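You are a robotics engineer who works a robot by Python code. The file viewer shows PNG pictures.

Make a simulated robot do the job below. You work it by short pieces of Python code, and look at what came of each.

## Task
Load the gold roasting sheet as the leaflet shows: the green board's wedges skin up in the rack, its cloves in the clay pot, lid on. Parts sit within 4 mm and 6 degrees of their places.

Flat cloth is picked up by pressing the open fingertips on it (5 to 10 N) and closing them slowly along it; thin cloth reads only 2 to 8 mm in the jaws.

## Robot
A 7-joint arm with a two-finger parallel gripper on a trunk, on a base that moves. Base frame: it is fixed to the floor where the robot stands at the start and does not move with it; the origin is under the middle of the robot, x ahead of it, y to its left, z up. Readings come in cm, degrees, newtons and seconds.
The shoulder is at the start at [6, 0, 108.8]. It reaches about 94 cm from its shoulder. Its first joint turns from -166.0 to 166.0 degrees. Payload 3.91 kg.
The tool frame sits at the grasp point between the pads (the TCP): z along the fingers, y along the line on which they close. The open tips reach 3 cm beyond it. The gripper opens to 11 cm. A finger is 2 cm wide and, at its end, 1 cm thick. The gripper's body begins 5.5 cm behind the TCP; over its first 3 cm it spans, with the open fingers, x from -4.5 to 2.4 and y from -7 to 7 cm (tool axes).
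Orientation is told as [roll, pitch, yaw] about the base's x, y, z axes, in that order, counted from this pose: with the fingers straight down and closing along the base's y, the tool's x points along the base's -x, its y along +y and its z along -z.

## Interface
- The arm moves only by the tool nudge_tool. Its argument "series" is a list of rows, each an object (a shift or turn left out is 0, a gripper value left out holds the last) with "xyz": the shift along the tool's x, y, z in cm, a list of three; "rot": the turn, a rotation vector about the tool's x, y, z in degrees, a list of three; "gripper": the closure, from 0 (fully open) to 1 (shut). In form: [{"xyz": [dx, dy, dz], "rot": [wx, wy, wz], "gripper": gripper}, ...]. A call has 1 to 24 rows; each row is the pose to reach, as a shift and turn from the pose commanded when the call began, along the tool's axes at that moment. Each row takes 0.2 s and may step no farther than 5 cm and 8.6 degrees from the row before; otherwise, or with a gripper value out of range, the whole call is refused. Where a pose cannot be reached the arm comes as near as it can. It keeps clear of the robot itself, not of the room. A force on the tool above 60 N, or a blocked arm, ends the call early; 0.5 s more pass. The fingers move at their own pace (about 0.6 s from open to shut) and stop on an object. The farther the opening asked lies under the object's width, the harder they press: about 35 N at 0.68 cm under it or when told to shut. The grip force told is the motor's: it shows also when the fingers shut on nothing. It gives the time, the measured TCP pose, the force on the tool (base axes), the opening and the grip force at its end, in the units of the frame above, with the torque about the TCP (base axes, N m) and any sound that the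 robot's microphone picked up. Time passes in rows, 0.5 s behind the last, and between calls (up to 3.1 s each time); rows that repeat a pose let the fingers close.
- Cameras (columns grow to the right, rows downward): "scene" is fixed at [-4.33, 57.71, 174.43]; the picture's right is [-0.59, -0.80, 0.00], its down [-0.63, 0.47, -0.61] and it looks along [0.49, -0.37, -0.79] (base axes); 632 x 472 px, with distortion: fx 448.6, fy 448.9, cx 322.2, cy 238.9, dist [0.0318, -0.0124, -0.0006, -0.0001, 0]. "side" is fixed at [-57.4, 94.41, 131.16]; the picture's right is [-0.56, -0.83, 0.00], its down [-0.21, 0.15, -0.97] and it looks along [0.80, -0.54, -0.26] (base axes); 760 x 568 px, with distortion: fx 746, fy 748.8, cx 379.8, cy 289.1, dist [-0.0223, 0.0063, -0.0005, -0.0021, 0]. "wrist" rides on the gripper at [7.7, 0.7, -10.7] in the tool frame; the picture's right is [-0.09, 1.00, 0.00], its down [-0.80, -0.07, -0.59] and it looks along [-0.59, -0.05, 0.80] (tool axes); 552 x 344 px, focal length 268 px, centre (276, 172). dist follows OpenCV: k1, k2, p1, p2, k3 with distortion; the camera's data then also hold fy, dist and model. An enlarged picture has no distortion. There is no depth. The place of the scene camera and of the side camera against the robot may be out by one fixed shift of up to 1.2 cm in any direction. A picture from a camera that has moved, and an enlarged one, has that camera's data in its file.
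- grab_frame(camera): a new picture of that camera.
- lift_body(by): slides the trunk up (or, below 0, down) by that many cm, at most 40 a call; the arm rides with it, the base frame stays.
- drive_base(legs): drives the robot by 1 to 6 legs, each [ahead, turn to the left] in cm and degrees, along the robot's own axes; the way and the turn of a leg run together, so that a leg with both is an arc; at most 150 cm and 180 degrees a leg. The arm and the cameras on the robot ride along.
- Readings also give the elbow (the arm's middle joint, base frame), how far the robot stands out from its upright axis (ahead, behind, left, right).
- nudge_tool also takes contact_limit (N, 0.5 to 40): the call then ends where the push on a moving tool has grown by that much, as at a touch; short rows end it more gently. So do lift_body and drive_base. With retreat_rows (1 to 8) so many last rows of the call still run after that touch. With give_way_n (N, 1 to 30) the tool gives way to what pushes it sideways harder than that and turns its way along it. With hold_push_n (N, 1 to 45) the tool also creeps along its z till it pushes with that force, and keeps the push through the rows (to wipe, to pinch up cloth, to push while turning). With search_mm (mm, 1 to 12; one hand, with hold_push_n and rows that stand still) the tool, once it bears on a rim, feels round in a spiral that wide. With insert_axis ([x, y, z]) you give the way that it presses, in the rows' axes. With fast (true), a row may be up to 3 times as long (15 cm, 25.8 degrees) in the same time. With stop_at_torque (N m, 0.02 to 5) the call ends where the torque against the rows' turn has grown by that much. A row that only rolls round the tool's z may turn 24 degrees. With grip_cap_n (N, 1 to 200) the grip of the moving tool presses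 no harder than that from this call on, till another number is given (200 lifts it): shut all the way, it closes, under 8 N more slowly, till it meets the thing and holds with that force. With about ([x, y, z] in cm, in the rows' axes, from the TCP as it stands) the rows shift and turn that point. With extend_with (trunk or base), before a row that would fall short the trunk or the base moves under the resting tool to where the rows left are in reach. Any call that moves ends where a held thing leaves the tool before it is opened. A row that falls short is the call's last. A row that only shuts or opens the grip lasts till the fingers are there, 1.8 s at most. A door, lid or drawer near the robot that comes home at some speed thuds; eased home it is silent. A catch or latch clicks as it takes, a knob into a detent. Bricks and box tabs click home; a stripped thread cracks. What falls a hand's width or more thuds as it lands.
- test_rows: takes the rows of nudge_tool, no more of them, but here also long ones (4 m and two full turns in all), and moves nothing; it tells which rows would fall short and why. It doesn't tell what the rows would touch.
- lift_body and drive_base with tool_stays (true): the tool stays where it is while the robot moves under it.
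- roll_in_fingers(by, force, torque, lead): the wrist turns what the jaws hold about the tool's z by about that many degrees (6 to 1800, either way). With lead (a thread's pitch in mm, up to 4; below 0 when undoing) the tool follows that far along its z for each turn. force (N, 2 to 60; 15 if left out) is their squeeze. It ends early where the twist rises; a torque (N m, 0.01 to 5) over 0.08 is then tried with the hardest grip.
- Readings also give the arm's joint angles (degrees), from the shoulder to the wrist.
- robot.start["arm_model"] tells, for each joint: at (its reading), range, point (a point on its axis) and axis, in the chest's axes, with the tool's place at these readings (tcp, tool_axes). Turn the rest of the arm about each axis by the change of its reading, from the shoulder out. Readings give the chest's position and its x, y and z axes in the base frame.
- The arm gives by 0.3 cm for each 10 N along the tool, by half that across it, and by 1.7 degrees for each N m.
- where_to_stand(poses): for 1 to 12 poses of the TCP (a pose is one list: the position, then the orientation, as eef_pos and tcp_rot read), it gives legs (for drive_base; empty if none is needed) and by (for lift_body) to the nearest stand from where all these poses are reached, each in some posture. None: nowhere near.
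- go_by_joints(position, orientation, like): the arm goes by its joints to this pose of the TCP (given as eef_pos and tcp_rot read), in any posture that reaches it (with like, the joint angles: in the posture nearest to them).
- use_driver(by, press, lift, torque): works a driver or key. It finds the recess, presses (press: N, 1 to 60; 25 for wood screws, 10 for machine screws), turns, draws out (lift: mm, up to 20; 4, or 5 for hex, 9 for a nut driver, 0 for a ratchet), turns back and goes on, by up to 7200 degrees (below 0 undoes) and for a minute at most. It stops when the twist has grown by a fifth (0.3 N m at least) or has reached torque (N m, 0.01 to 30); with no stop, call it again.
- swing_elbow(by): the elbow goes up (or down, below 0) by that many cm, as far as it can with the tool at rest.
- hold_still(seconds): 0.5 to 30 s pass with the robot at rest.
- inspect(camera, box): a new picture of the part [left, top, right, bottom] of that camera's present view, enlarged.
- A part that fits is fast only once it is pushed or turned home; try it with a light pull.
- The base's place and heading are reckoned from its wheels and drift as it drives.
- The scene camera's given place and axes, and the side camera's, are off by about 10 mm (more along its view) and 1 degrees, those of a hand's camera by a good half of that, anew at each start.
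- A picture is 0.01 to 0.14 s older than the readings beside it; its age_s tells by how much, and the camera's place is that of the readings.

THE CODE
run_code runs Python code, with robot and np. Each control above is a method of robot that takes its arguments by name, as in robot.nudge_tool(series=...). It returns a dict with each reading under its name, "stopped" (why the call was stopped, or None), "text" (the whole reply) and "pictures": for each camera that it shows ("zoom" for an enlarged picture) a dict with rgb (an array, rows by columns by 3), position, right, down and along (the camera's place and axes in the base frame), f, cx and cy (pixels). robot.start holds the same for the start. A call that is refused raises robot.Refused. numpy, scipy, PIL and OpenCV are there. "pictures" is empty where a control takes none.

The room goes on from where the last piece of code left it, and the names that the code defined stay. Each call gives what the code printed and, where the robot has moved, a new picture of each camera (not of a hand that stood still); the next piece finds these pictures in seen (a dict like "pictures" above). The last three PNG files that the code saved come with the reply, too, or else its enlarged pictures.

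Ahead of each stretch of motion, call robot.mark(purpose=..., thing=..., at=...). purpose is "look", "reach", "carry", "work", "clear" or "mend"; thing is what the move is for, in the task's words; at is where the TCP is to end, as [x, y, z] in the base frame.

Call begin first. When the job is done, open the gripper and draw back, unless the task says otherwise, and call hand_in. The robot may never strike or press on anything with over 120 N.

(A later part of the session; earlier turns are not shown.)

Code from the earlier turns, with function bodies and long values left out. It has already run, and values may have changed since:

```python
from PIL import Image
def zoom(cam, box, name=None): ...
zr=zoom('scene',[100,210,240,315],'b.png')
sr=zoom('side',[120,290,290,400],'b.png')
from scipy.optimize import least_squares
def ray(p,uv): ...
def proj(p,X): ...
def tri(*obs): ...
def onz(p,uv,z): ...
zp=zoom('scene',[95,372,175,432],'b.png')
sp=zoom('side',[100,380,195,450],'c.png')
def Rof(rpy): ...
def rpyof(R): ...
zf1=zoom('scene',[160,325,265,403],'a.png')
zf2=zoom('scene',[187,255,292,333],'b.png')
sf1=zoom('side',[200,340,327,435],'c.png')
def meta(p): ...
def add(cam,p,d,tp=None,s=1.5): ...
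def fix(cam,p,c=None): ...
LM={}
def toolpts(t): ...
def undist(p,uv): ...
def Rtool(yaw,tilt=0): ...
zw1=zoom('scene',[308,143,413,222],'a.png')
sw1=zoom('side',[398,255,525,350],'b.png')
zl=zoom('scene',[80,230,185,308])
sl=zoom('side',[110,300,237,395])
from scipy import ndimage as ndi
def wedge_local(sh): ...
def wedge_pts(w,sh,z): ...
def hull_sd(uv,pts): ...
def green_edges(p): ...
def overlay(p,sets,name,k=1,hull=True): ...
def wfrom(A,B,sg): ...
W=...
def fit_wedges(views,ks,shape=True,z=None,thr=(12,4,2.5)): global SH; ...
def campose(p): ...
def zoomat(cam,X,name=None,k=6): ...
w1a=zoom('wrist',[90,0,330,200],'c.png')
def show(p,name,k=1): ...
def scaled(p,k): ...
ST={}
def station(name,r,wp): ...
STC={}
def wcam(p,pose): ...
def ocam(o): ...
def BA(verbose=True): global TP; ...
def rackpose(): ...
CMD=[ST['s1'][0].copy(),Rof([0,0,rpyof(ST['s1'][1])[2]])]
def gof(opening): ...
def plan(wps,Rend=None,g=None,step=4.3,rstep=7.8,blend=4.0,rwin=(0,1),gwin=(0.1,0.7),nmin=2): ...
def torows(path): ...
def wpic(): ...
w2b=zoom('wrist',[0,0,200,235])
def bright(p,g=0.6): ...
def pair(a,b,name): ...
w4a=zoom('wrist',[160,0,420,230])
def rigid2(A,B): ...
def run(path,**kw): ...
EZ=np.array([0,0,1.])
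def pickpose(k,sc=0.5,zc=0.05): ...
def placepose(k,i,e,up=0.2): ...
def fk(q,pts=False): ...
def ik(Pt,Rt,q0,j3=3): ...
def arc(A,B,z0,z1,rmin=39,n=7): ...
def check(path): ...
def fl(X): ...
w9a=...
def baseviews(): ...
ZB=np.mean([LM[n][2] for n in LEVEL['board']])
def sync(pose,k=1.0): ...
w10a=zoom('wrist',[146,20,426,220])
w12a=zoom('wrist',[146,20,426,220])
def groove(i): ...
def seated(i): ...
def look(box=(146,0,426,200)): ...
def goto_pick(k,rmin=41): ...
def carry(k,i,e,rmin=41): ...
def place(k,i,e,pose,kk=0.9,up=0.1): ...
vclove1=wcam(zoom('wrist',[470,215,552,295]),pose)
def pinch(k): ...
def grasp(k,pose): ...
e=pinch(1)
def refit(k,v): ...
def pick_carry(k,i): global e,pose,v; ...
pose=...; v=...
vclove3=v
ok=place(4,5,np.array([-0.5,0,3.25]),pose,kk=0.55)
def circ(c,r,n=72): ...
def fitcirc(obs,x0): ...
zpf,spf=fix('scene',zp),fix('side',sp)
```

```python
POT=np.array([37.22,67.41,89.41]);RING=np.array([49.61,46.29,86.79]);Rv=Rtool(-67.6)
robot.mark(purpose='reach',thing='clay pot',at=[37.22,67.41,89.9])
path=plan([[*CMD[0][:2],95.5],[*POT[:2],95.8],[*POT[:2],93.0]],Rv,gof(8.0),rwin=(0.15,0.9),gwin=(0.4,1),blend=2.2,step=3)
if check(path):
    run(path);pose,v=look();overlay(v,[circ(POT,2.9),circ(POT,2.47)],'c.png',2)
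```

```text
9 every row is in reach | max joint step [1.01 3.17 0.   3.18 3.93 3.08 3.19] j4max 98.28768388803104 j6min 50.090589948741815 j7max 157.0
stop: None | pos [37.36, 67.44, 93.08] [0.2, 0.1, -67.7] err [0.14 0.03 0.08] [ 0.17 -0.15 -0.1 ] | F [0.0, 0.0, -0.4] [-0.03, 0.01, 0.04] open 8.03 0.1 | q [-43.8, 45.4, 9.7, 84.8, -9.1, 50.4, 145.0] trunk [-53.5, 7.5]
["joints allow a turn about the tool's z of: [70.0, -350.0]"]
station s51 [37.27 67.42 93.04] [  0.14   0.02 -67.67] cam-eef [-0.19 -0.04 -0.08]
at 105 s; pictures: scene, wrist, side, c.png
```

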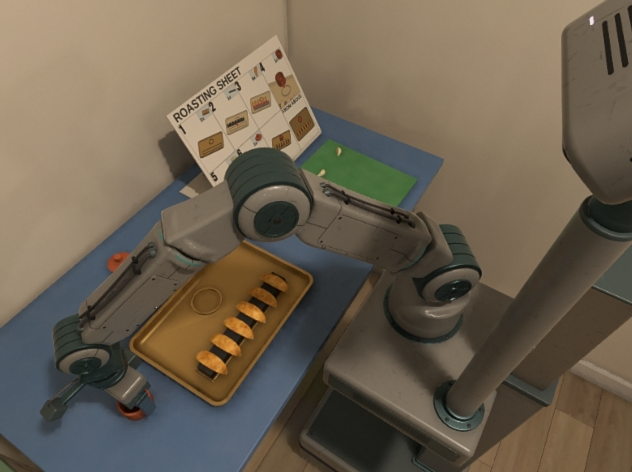

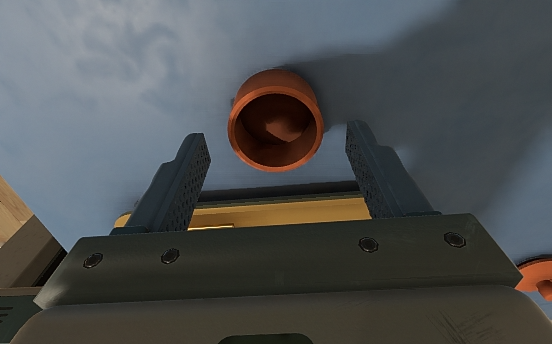

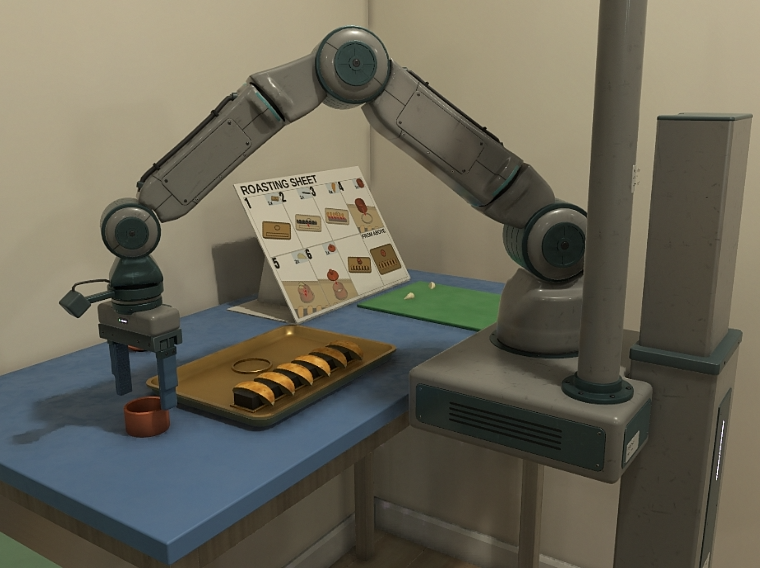

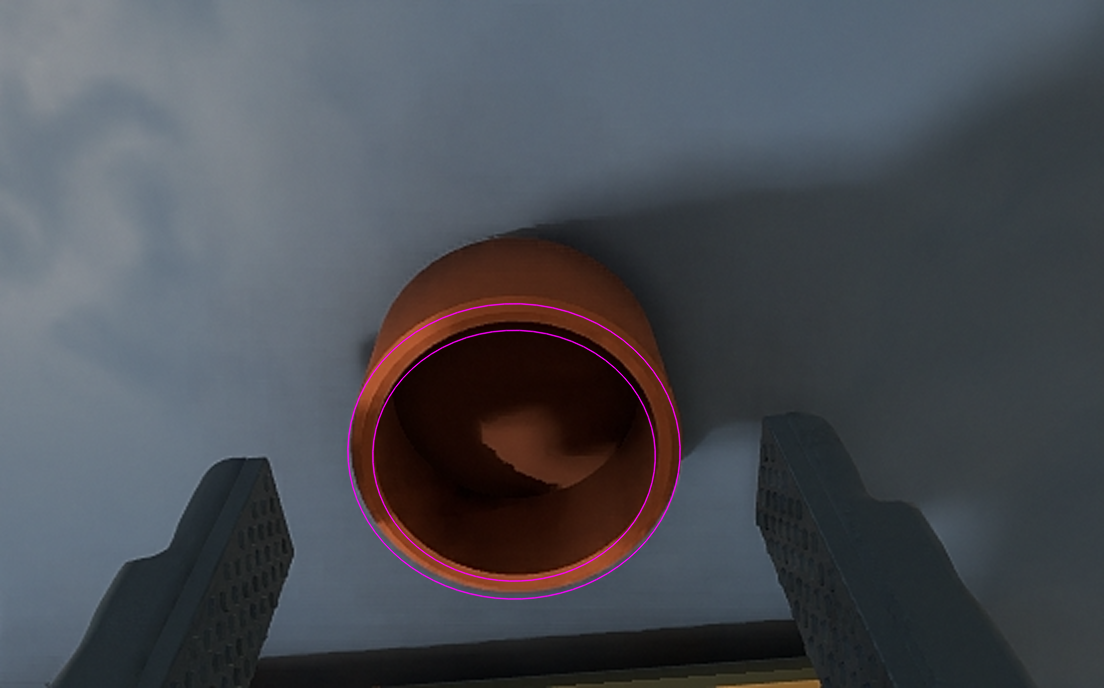

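```python
print(fitcirc([(scaled(v,2),[(374,449),(514,322),(655,447),(514,574)])],[37.3,67.4,89.4,2.5]), onz(scaled(v,2),(514,322),89.41)/2+onz(scaled(v,2),(514,574),89.41)/2)
zf2n=zoom('scene',[187,255,292,333]);sf1n=zoom('side',[200,340,327,435]);zf1n=zoom('scene',[160,325,265,403])
pair(zf2,zf2n,'a.png');pair(sf1,sf1n,'b.png');pair(zf1,zf1n,'c.png')
```

```text
(array([ 34.92,  74.95, 103.72,   0.  ]), np.float64(1.71490349806603e-07)) [37.17 67.55 89.41]
at 105 s; pictures: a.png, b.png, c.png
```

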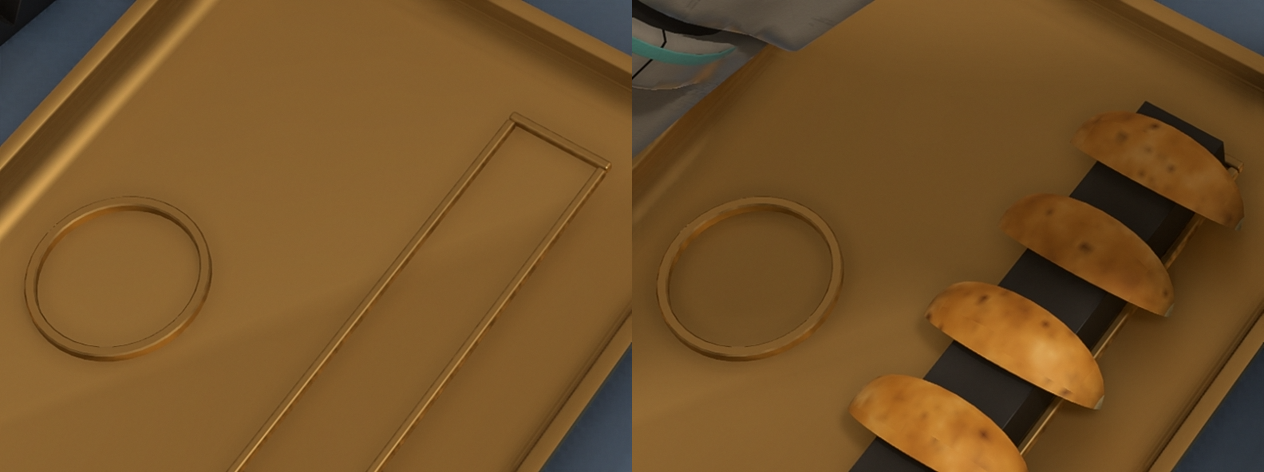

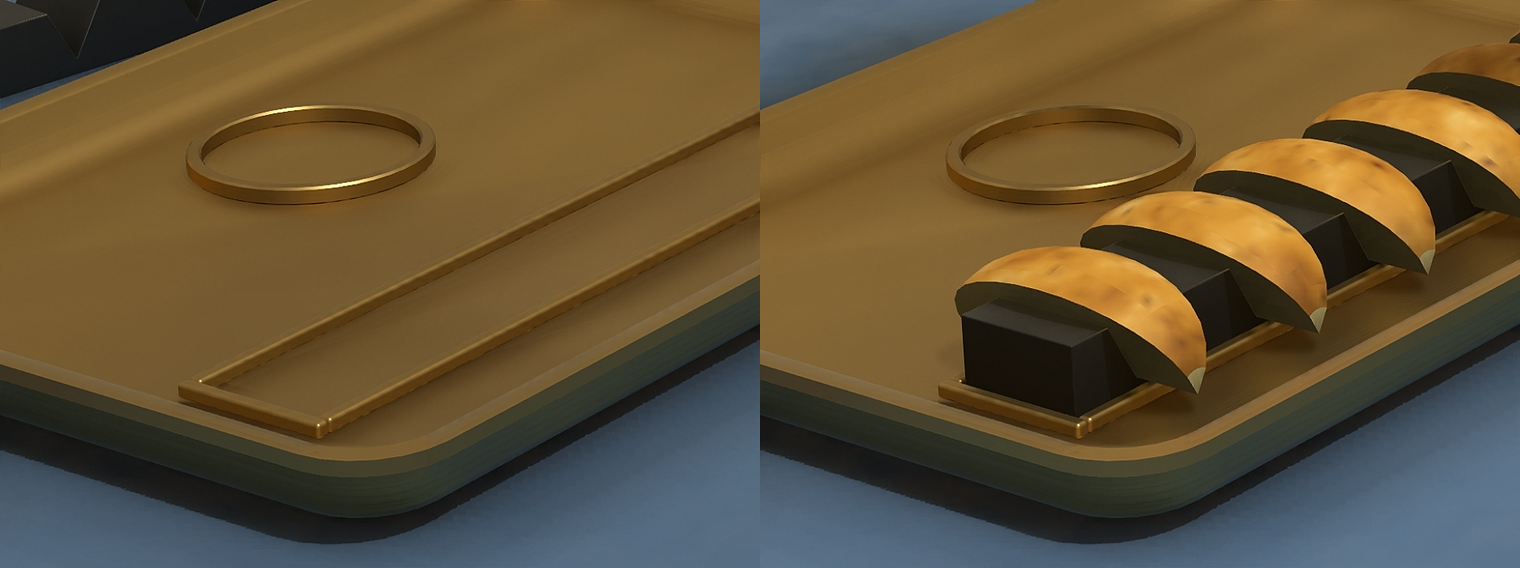

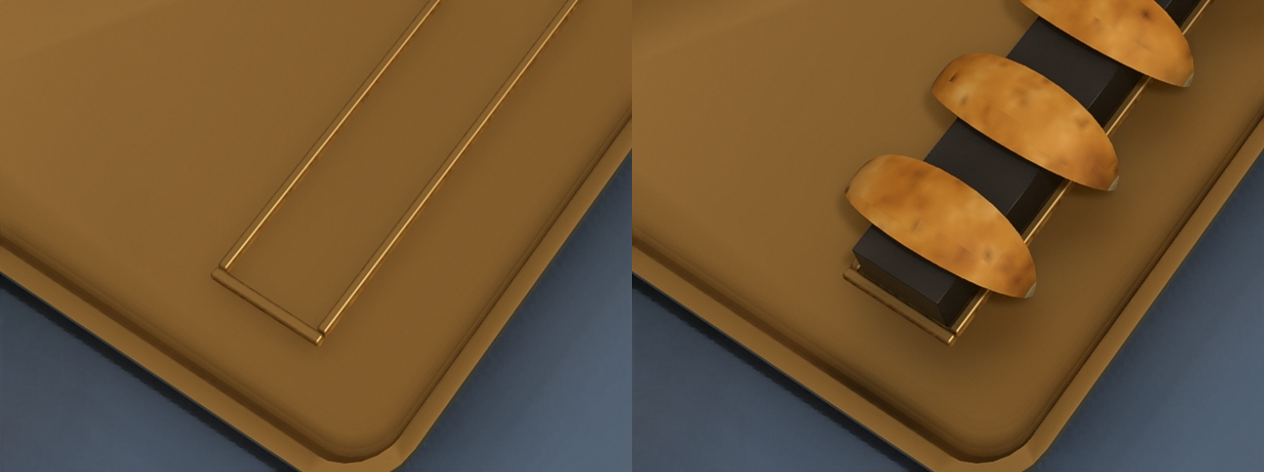

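```python
sync(pose,0.5);POT=np.array([37.18,67.53,89.41])
robot.mark(purpose='reach',thing='clay pot',at=[37.18,67.53,89.8])
path=plan([[*POT[:2],89.8]],Rv,gof(7.0),step=1.6,gwin=(0.5,1))
path+=[(path[-1][0],Rv,None),(path[-1][0],Rv,1.0)]
r=run(path,grip_cap_n=25);pg,vg=look((146,40,426,240))
if 5.5<r['opening']<6.1 and r['gripper_force']>15:
    robot.mark(purpose='carry',thing='clay pot',at=[49.61,46.29,90.25])
    P0=CMD[0].copy();first=[(P0+0.3*EZ,Rv,None),(P0+0.9*EZ,Rv,None)];CMD[0]=P0+0.9*EZ
    path=first+plan([[*P0[:2],94.6],[*RING[:2],94.6],[*RING[:2],91.2]],Rv,step=2.8,blend=1.6);CMD[0]=P0
    run(path);pose,v=look((146,40,426,240));pair(vg,v,'a.png');show(v,'c.png',2)
    s=zoomat('side',RING+2*EZ);z=zoomat('scene',RING+EZ)
    Image.fromarray(np.hstack([s['rgb'],np.pad(z['rgb'],((0,96),(0,0),(0,0)))])).save('b.png')
```

```text
stop: None | pos [37.34, 67.6, 90.05] [0.1, 0.0, -67.7] err [0.16 0.07 0.25] [ 0.04 -0.09 -0.1 ] | F [0.3, 0.0, -0.1] [-0.02, -0.02, -0.02] open 5.71 23.1 | q [-44.4, 48.4, 8.9, 84.8, -9.2, 47.5, 145.1] trunk [-53.5, 7.5]
['mean force: [0.1, 0.08, 0.03]', "joints allow a turn about the tool's z of: [70.0, -350.0]"]
station s52 [37.28 67.5  90.04] [  0.08  -0.09 -67.71] cam-eef [-0.11 -0.2  -0.03]
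stop: None | pos [49.83, 46.17, 91.24] [0.1, -0.2, -67.7] err [ 0.22 -0.12  0.04] [-0.15 -0.17 -0.1 ] | F [-0.9, 0.2, -0.5] [0.03, 0.02, -0.01] open 5.69 22.9 | q [-19.2, 33.6, 9.1, 112.5, -9.2, 34.6, 123.0] trunk [-53.5, 7.5]
["joints allow a turn about the tool's z of: [110.0, -340.0]"]
station s53 [49.71 46.2  91.27] [  0.05  -0.2  -67.66] cam-eef [-0.25  0.06  0.06]
at 111 s; pictures: scene, wrist, side, a.png, c.png, b.png
```

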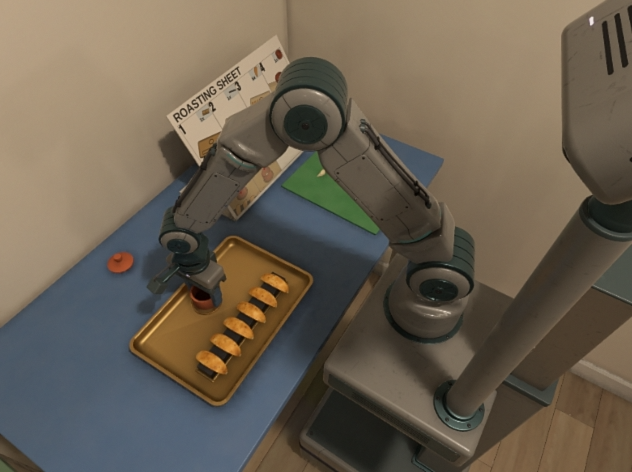

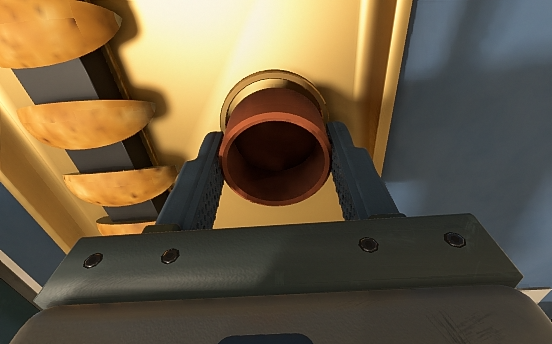

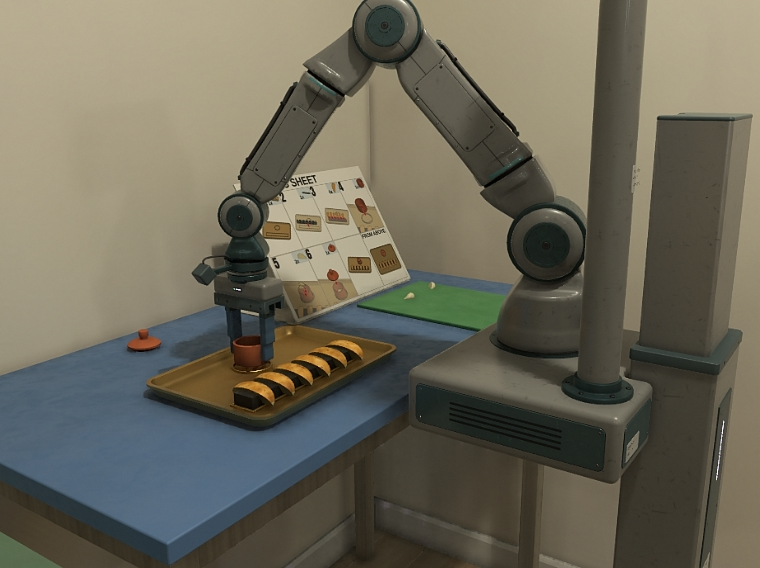

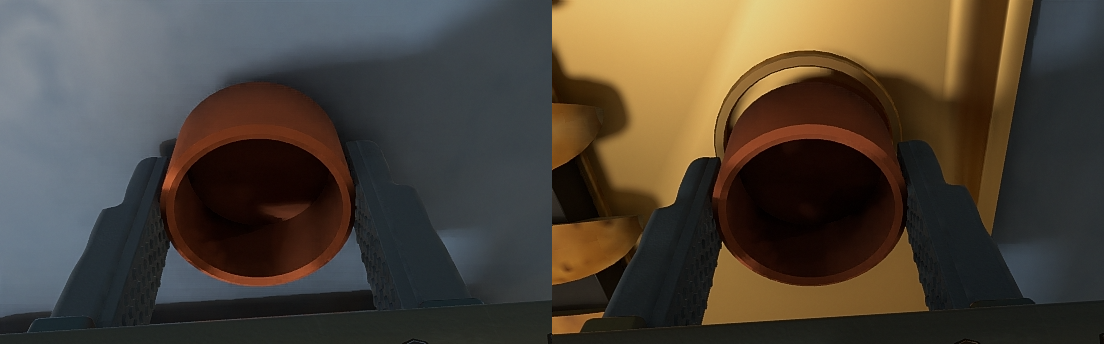

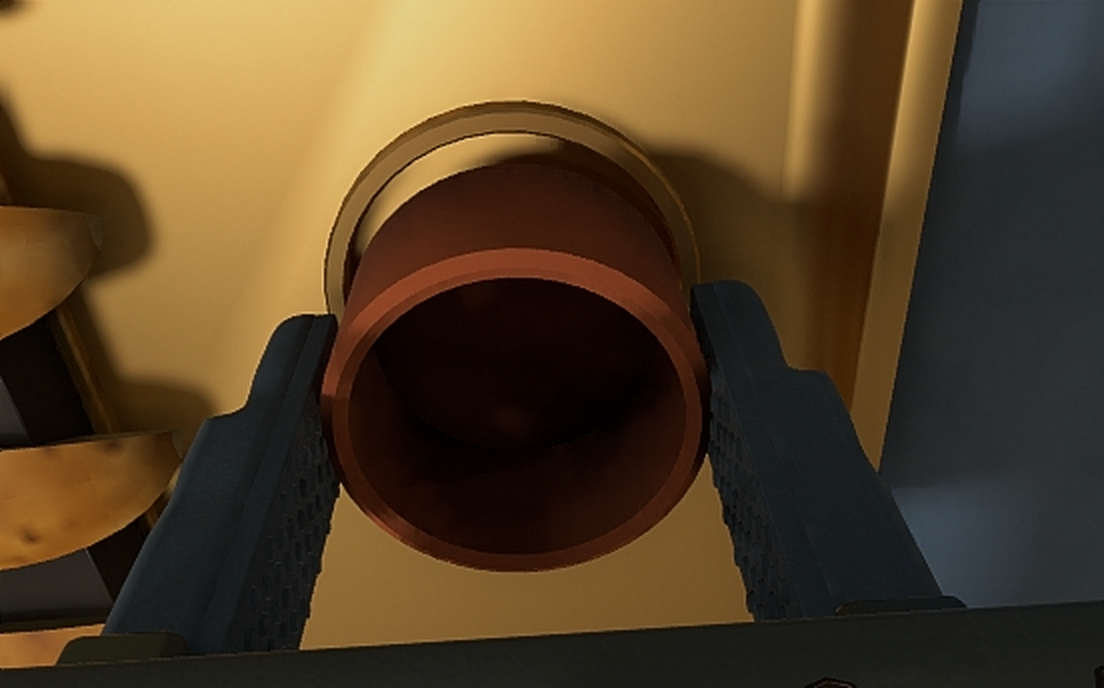

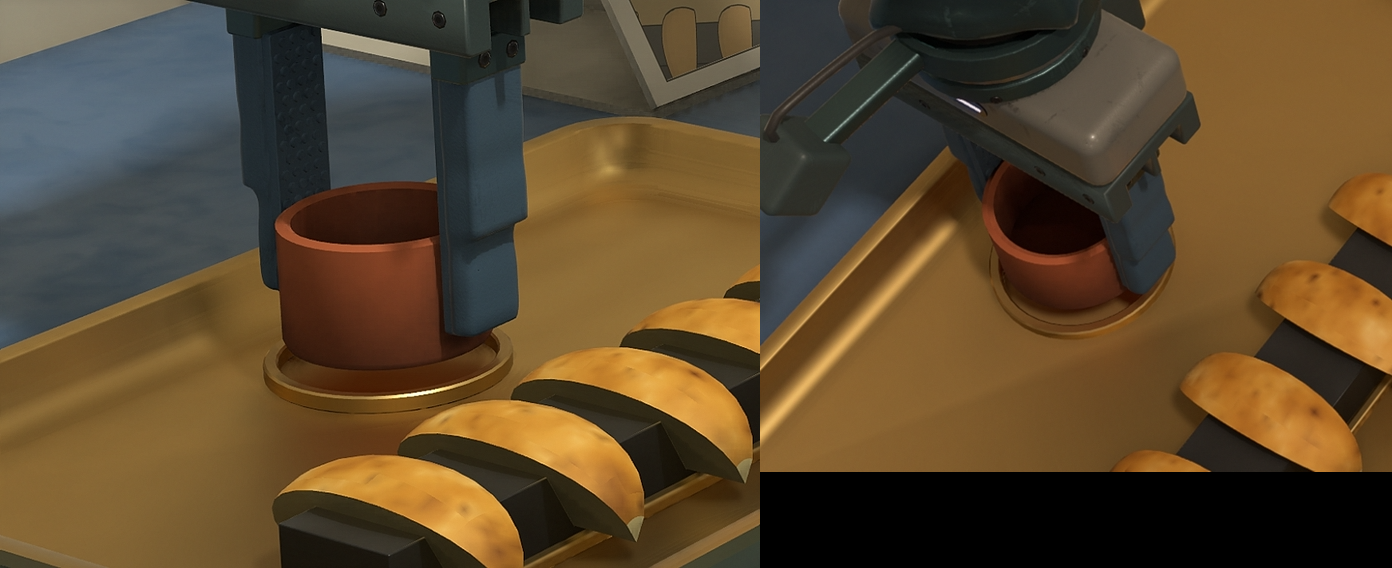

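```python
def fitxy(p,uvs,z,r,x0):
    X=np.array([onz(p,uv,z)[:2] for uv in uvs])
    s=least_squares(lambda x:np.linalg.norm(X-x[:2],axis=1)-(x[2] if r is None else r),[*x0[:2],3.]);return s.x,np.sqrt((s.fun**2).mean())
v2=scaled(v,2);zr_=pose[0][2]-(pg[0][2]-89.41)
print('pot wrist',fitxy(v2,[(349,418),(515,278),(686,412),(520,555)],zr_,None,RING),zr_)
print('ring wrist',fitxy(v2,[(324,275),(360,176),(430,118),(515,100),(600,121),(668,185),(700,270)],86.77,3.41,RING),fitxy(v2,[(324,275),(360,176),(430,118),(515,100),(600,121),(668,185),(700,270)],86.77,None,RING))
print('pot all',fitcirc([(v2,[(349,418),(515,278),(686,412),(520,555)]),(fix('side',s),[(289,223),(365,245),(400,189)]),(fix('scene',z),[(994-760,207),(1055-760,254)])],[49.7,46.2,90.6,2.47]))
pc_=fitxy(v2,[(349,418),(515,278),(686,412),(520,555)],zr_,None,RING)[0]
sets=[circ([*pc_[:2],zr_],2.47),circ([*pc_[:2],zr_-3.4],2.88),circ(RING,3.41)]
overlay(fix('side',s),sets,'a.png');overlay(fix('scene',z),sets,'b.png');overlay(v,sets,'c.png',2)
```

```text
pot wrist (array([49.73, 46.13,  2.51]), np.float64(0.0017606395740863878)) 90.64155623479866
ring wrist (array([49.55, 46.37,  3.  ]), np.float64(0.0361416540971983)) (array([49.54, 46.42,  3.37]), np.float64(0.029807244140443938))
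pot all (array([49.71, 46.23, 90.79,  2.44]), np.float64(0.05232382225878554))
at 111 s; pictures: a.png, b.png, c.png
```

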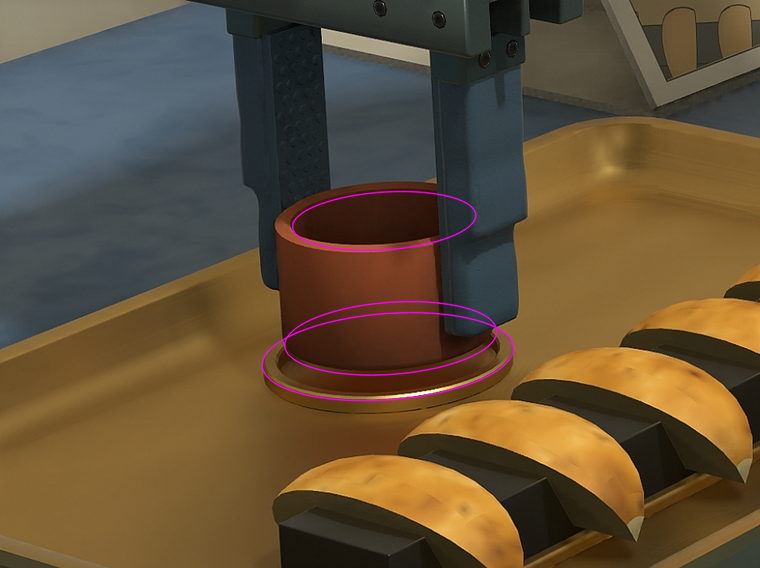

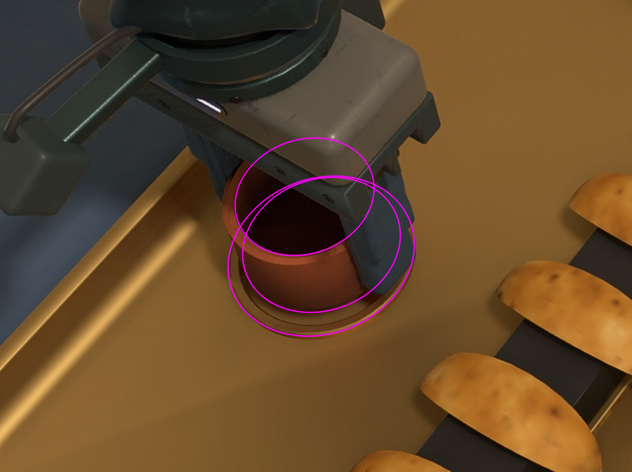

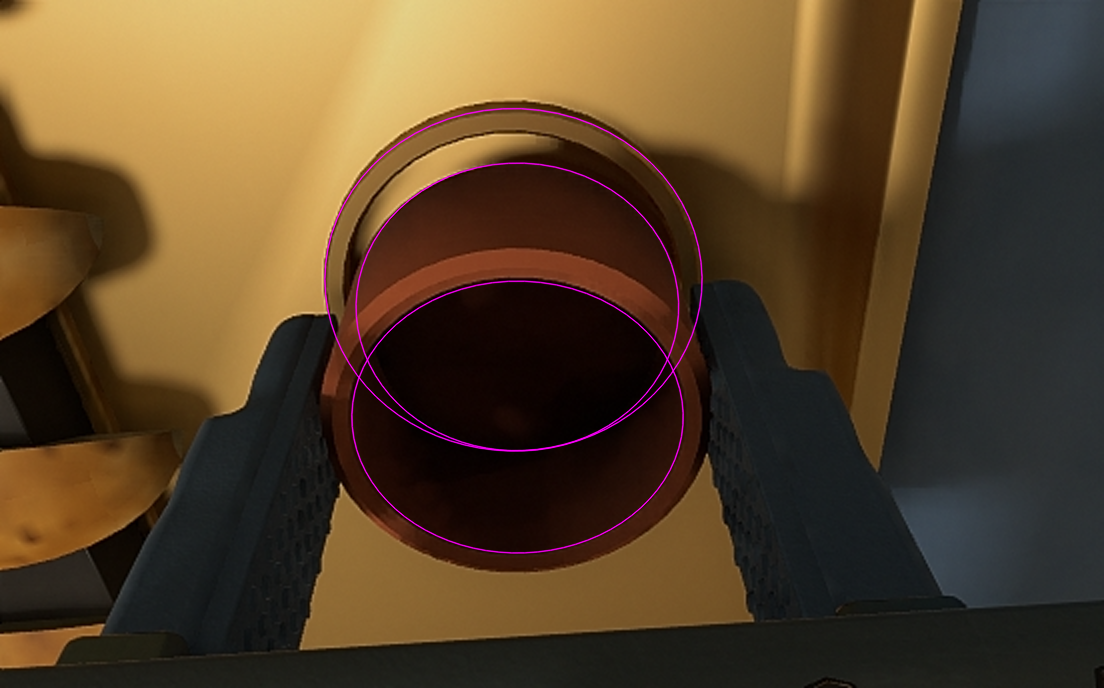

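```python
Pn=CMD[0]+[-0.08,0.06,0]
robot.mark(purpose='carry',thing='clay pot',at=[49.61,46.29,90.3])
r=run([(Pn-dz*EZ,Rv,None) for dz in (0.2,0.45,0.7,0.85,1.0,1.1,1.2)],contact_limit=4)
pose,v=look((146,40,426,240));show(v,'c.png',2)
s=zoomat('side',RING+2*EZ);z=zoomat('scene',RING+EZ)
Image.fromarray(np.hstack([s['rgb'],np.pad(z['rgb'],((0,96),(0,0),(0,0)))])).save('b.png')
# clove outlines by carving the stored views
def silh(p):
    im=ndi.gaussian_filter(p['rgb'].astype(float),(0.8,0.8,0));return ~((im[...,1]>im[...,0]*1.08)&(im[...,1]>im[...,2]*1.15))
def carve(c,views):
    g=np.stack(np.meshgrid(np.arange(-2.6,2.6,.06)+c[0],np.arange(-2.6,2.6,.06)+c[1],np.arange(0.03,2.2,.06)+ZB,indexing='ij'),-1).reshape(-1,3)
    for p in views:
        m=ndi.binary_dilation(silh(p));uv=np.floor(proj(p,g)).astype(int);ins=(uv[:,0]>=0)&(uv[:,1]>=0)&(uv[:,0]<m.shape[1])&(uv[:,1]<m.shape[0])
        keep=np.ones(len(g),bool);keep[ins]=m[uv[ins,1],uv[ins,0]];g=g[keep]
    m=g.mean(0);w_,V=np.linalg.eigh(np.cov(g[:,:2].T));a=V[:,1]*np.sign(V[0,1]);q=(g[:,:2]-m[:2])@np.array([a,[-a[1],a[0]]]).T
    print('centre',m,'axis',np.degrees(np.arctan2(a[1],a[0])),'ext',q.min(0),q.max(0),'top',g[:,2].max()-ZB);return g
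g1=carve([67.5,1.5],[fix('scene',zw1),fix('side',sw1),wcam(w1a,STC['s1']),vclove1,vclove3])
g2=carve([71.5,-8],[fix('scene',zw1),fix('side',sw1),wcam(w9a,STC['s9']),wcam(w10a,ST['s10']),vclove3])
im=np.zeros((320,640,3),np.uint8)
for g,c_,o in ((g1,[67.5,1.5],0),(g2,[71.5,-8],320)):
    for X in g[np.argsort(g[:,2])]:
        i,j=int(160-(X[1]-c_[1])*58),int(o+160+(X[0]-c_[0])*58);im[i:i+4,j:j+4]=int(60+(X[2]-ZB)*90)
Image.fromarray(im).save('a.png')
```

```text
stop: stopped in row 7: the force on the tool changed by as much as was asked; the commanded pose now lies on the row's line, as far along as the tool got | pos [49.7, 46.22, 90.18] [0.2, -0.1, -67.7] err [ 0.17 -0.13  0.18] [-0.02 -0.22 -0.1 ] | F [0.4, 0.3, 0.3] [0.01, -0.05, 0.01] open 5.69 23.0 | q [-19.8, 34.7, 8.7, 112.7, -9.4, 33.1, 123.4] trunk [-53.4, 7.6]
["joints allow a turn about the tool's z of: [110.0, -340.0]", "stopped in row 7: the force on the tool changed by as much as was asked; the commanded pose now lies on the row's line, as far along as the tool got"]
station s54 [49.6  46.22 90.23] [  0.14  -0.15 -67.68] cam-eef [-0.2 -0.   0.1]
centre [66.53  1.41 87.41] axis -53.679701985197326 ext [-1.69 -0.94] [1.91 1.13] top 1.769999999999996
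centre [71.72 -8.99 88.09] axis -34.79600381789813 ext [-3.83 -2.93] [2.84 3.22] top 2.1899999999999977
Traceback (most recent call last):
  File "code53", line 23, in <module>
    i,j=int(160-(X[1]-c_[1])*58),int(o+160+(X[0]-c_[0])*58);im[i:i+4,j:j+4]=int(60+(X[2]-ZB)*90)
                                                            ~~^^^^^^^^^^^^^
OverflowError: Python integer 257 out of bounds for uint8
at 112 s; pictures: scene, wrist, side, c.png, b.png
```

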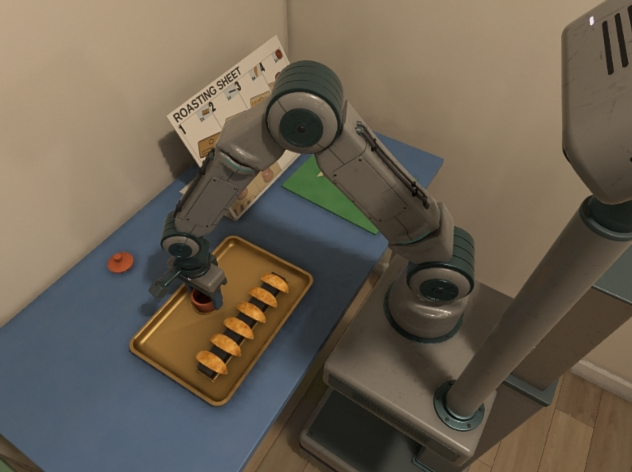

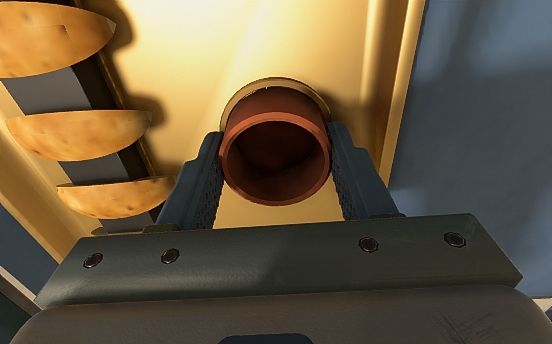

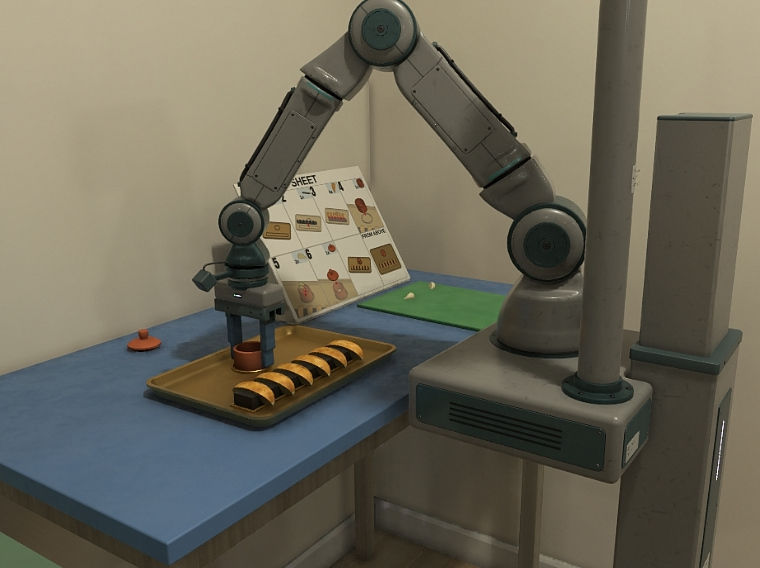

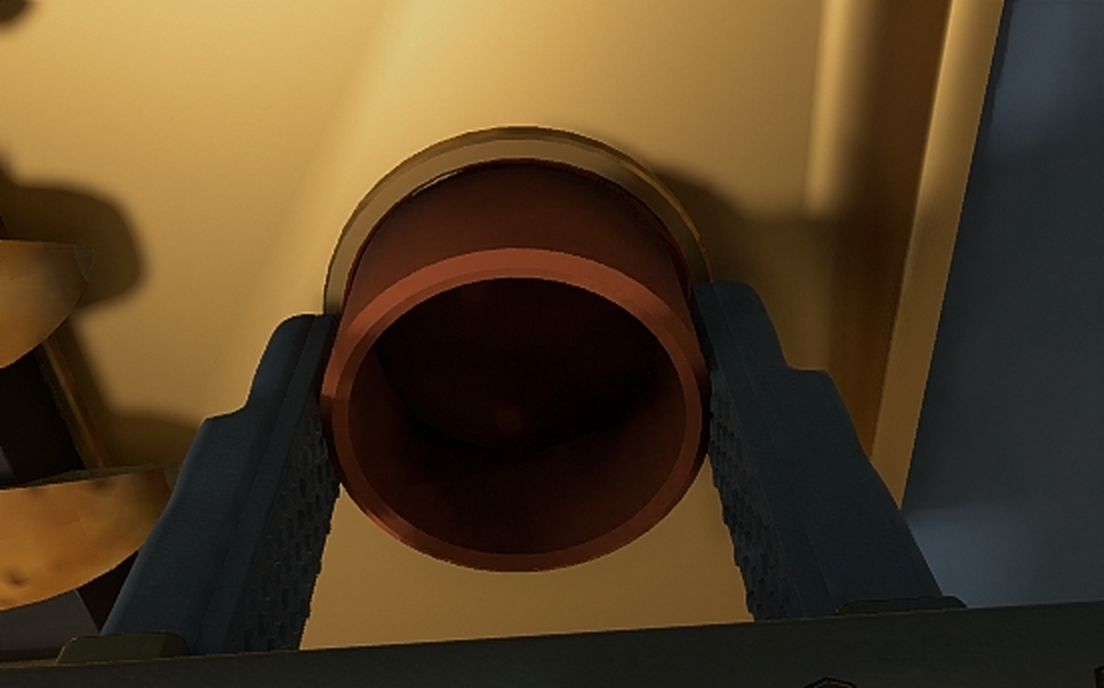

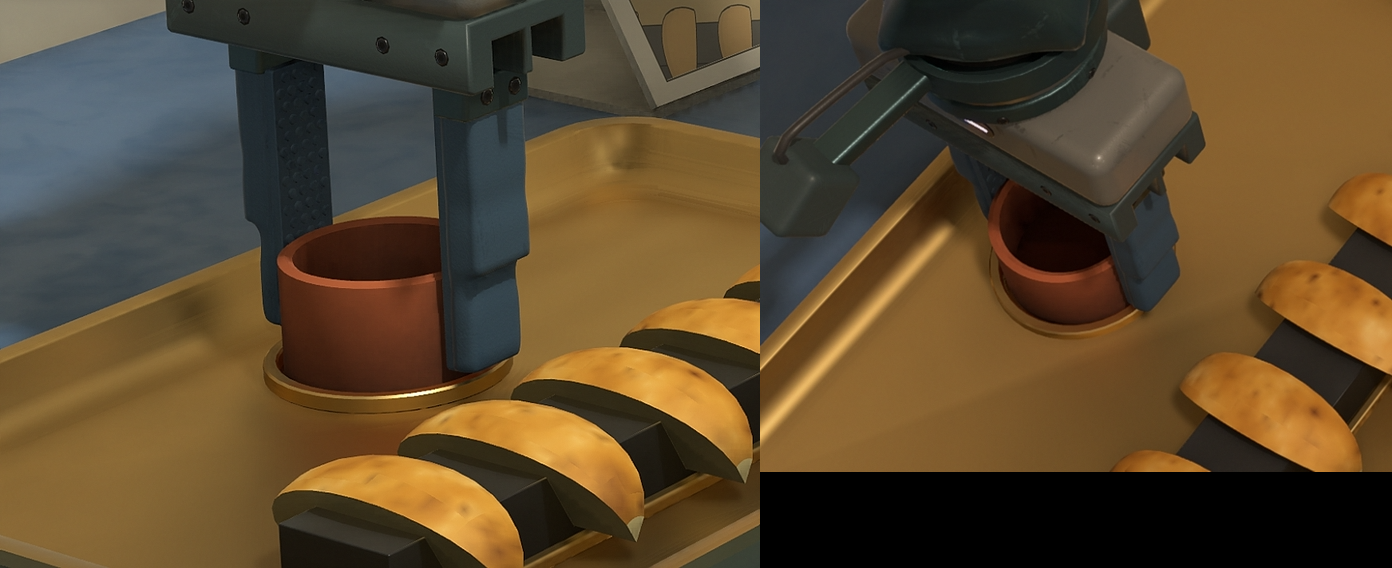

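```python
CMD[0][2]=90.2;sync(pose,0.6)
def silh(p):
    im=ndi.gaussian_filter(p['rgb'].astype(float),(0.8,0.8,0));return (im[...,0]>im[...,1]*0.95)&(im[...,0]>im[...,2]*1.15)
g1=carve([67,1.5],[fix('scene',zw1),fix('side',sw1),wcam(w1a,STC['s1']),vclove1,vclove3])
g2=carve([71.5,-8],[fix('scene',zw1),fix('side',sw1),wcam(w9a,STC['s9']),wcam(w10a,ST['s10']),wcam(w12a,ST['s12'])])
im=np.zeros((330,660,3),np.uint8)
for g,c_,o in ((g1,[67,1.5],0),(g2,[71.5,-8],320)):
    for X in g[np.argsort(g[:,2])]:
        i,j=int(160-(X[1]-c_[1])*58),int(o+160+(X[0]-c_[0])*58);im[i:i+4,j:j+4]=min(255,int(60+(X[2]-ZB)*90))
Image.fromarray(im).save('a.png')
print([onz(vclove1,uv,ZB+h) for uv,h in [((505,74),0.1),((482,73),0),((396,200),0),((517,200),1.5),((470,266),0.8)]])
print([onz(scaled(vclove3,2),uv,ZB+h) for uv,h in [((787,30),0),((870,93),0),((862,5),0),((857,5),1.5)]])
vv=wcam(v,ST['s47']);vv.update({k:vclove3[k] for k in ('f','cx','cy')})
print('clove2',[onz(vv,uv,ZB+h) for uv,h in [((467,248),0),((462,254),0),((535,300),0.3),((492,318),0),((470,290),0),((520,316),0.3)]])
```

```text
centre [66.54  1.41 87.41] axis -54.13431863002979 ext [-1.63 -0.94] [1.89 1.11] top 1.769999999999996
centre [70.85 -7.8  87.46] axis -40.7296514434314 ext [-2.82 -0.81] [2.52 0.82] top 1.8900000000000006
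[array([66.73,  2.94, 86.9 ]), array([66.51,  2.83, 86.8 ]), array([66.33,  0.5 , 86.8 ]), array([66.4 ,  1.31, 88.3 ]), array([67.03,  0.09, 87.6 ])]
[array([66.28,  0.92, 86.8 ]), array([67.94,  0.07, 86.8 ]), array([67.51,  1.51, 86.8 ]), array([67.09,  0.73, 88.3 ])]
clove2 [array([70.14, -6.93, 86.8 ]), array([70.02, -7.16, 86.8 ]), array([72.62, -8.31, 87.1 ]), array([71.49, -9.18, 86.8 ]), array([70.54, -8.34, 86.8 ]), array([72.25, -8.93, 87.1 ])]
at 112 s; pictures: a.png
```

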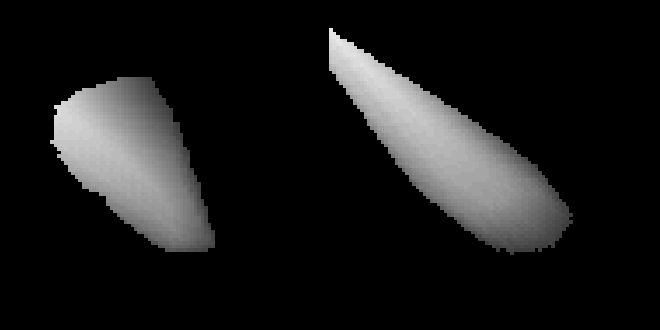

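```python
robot.mark(purpose='clear',thing='clay pot',at=fl(CMD[0]))
run([(CMD[0].copy(),CMD[1].copy(),gof(7.0))])
pp_,vp_=look((146,40,426,240))
C1=np.array([66.88,0.95,ZB+3.0]);Rc1=Rtool(-69)
robot.mark(purpose='reach',thing='clove',at=fl(C1))
path=plan([[*CMD[0][:2],96.5],[*C1[:2],95.5],C1+2.0*EZ],Rc1,gof(3.2),gwin=(0.3,1),blend=2.5)
if check(path):
    run(path);pose,v=look((206,70,346,170));show(bright(v,.8),'c.png',2)
    s=zoomat('side',C1-EZ);z=zoomat('scene',C1-2*EZ)
    Image.fromarray(np.hstack([s['rgb'],np.pad(z['rgb'],((0,96),(0,0),(0,0)))])).save('b.png')
    sP=zoomat('side',RING+2*EZ);zP=zoomat('scene',RING+EZ)
    Image.fromarray(np.hstack([sP['rgb'],np.pad(zP['rgb'],((0,96),(0,0),(0,0)))])).save('a.png')
```

```text
stop: None | pos [49.7, 46.23, 90.17] [0.2, -0.1, -67.7] err [ 0.13 -0.04 -0.05] [ 0.03 -0.11 -0.05] | F [0.1, 0.1, 0.4] [-0.01, 0.04, 0.02] open 7.0 0.1 | q [-19.8, 34.7, 8.7, 112.7, -9.4, 33.1, 123.4] trunk [-53.4, 7.6]
['mean force: [0.41, 0.02, -0.35]', "joints allow a turn about the tool's z of: [110.0, -340.0]"]
station s55 [49.6  46.23 90.21] [  0.14  -0.15 -67.68] cam-eef [-0.21 -0.    0.09]
15 every row is in reach | max joint step [5.78 3.86 0.   4.19 1.57 4.14 5.67] j4max 121.42647134008175 j6min 33.1 j7max 123.4
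stop: None | pos [66.8, 1.07, 91.72] [-0.4, 0.0, -69.2] err [-0.08  0.12 -0.08] [-0.14  0.37 -0.2 ] | F [0.5, -0.4, -0.3] [0.0, 0.01, 0.0] open 3.21 0.1 | q [36.0, 36.1, 3.7, 105.7, -3.7, 38.5, 59.7] trunk [-53.4, 7.6]
["joints allow a turn about the tool's z of: [160.0, -280.0]"]
station s56 [66.73  1.01 91.73] [ -0.36  -0.02 -69.1 ] cam-eef [-0.14 -0.12  0.02]
at 117 s; pictures: scene, wrist, side, c.png, b.png, a.png
```

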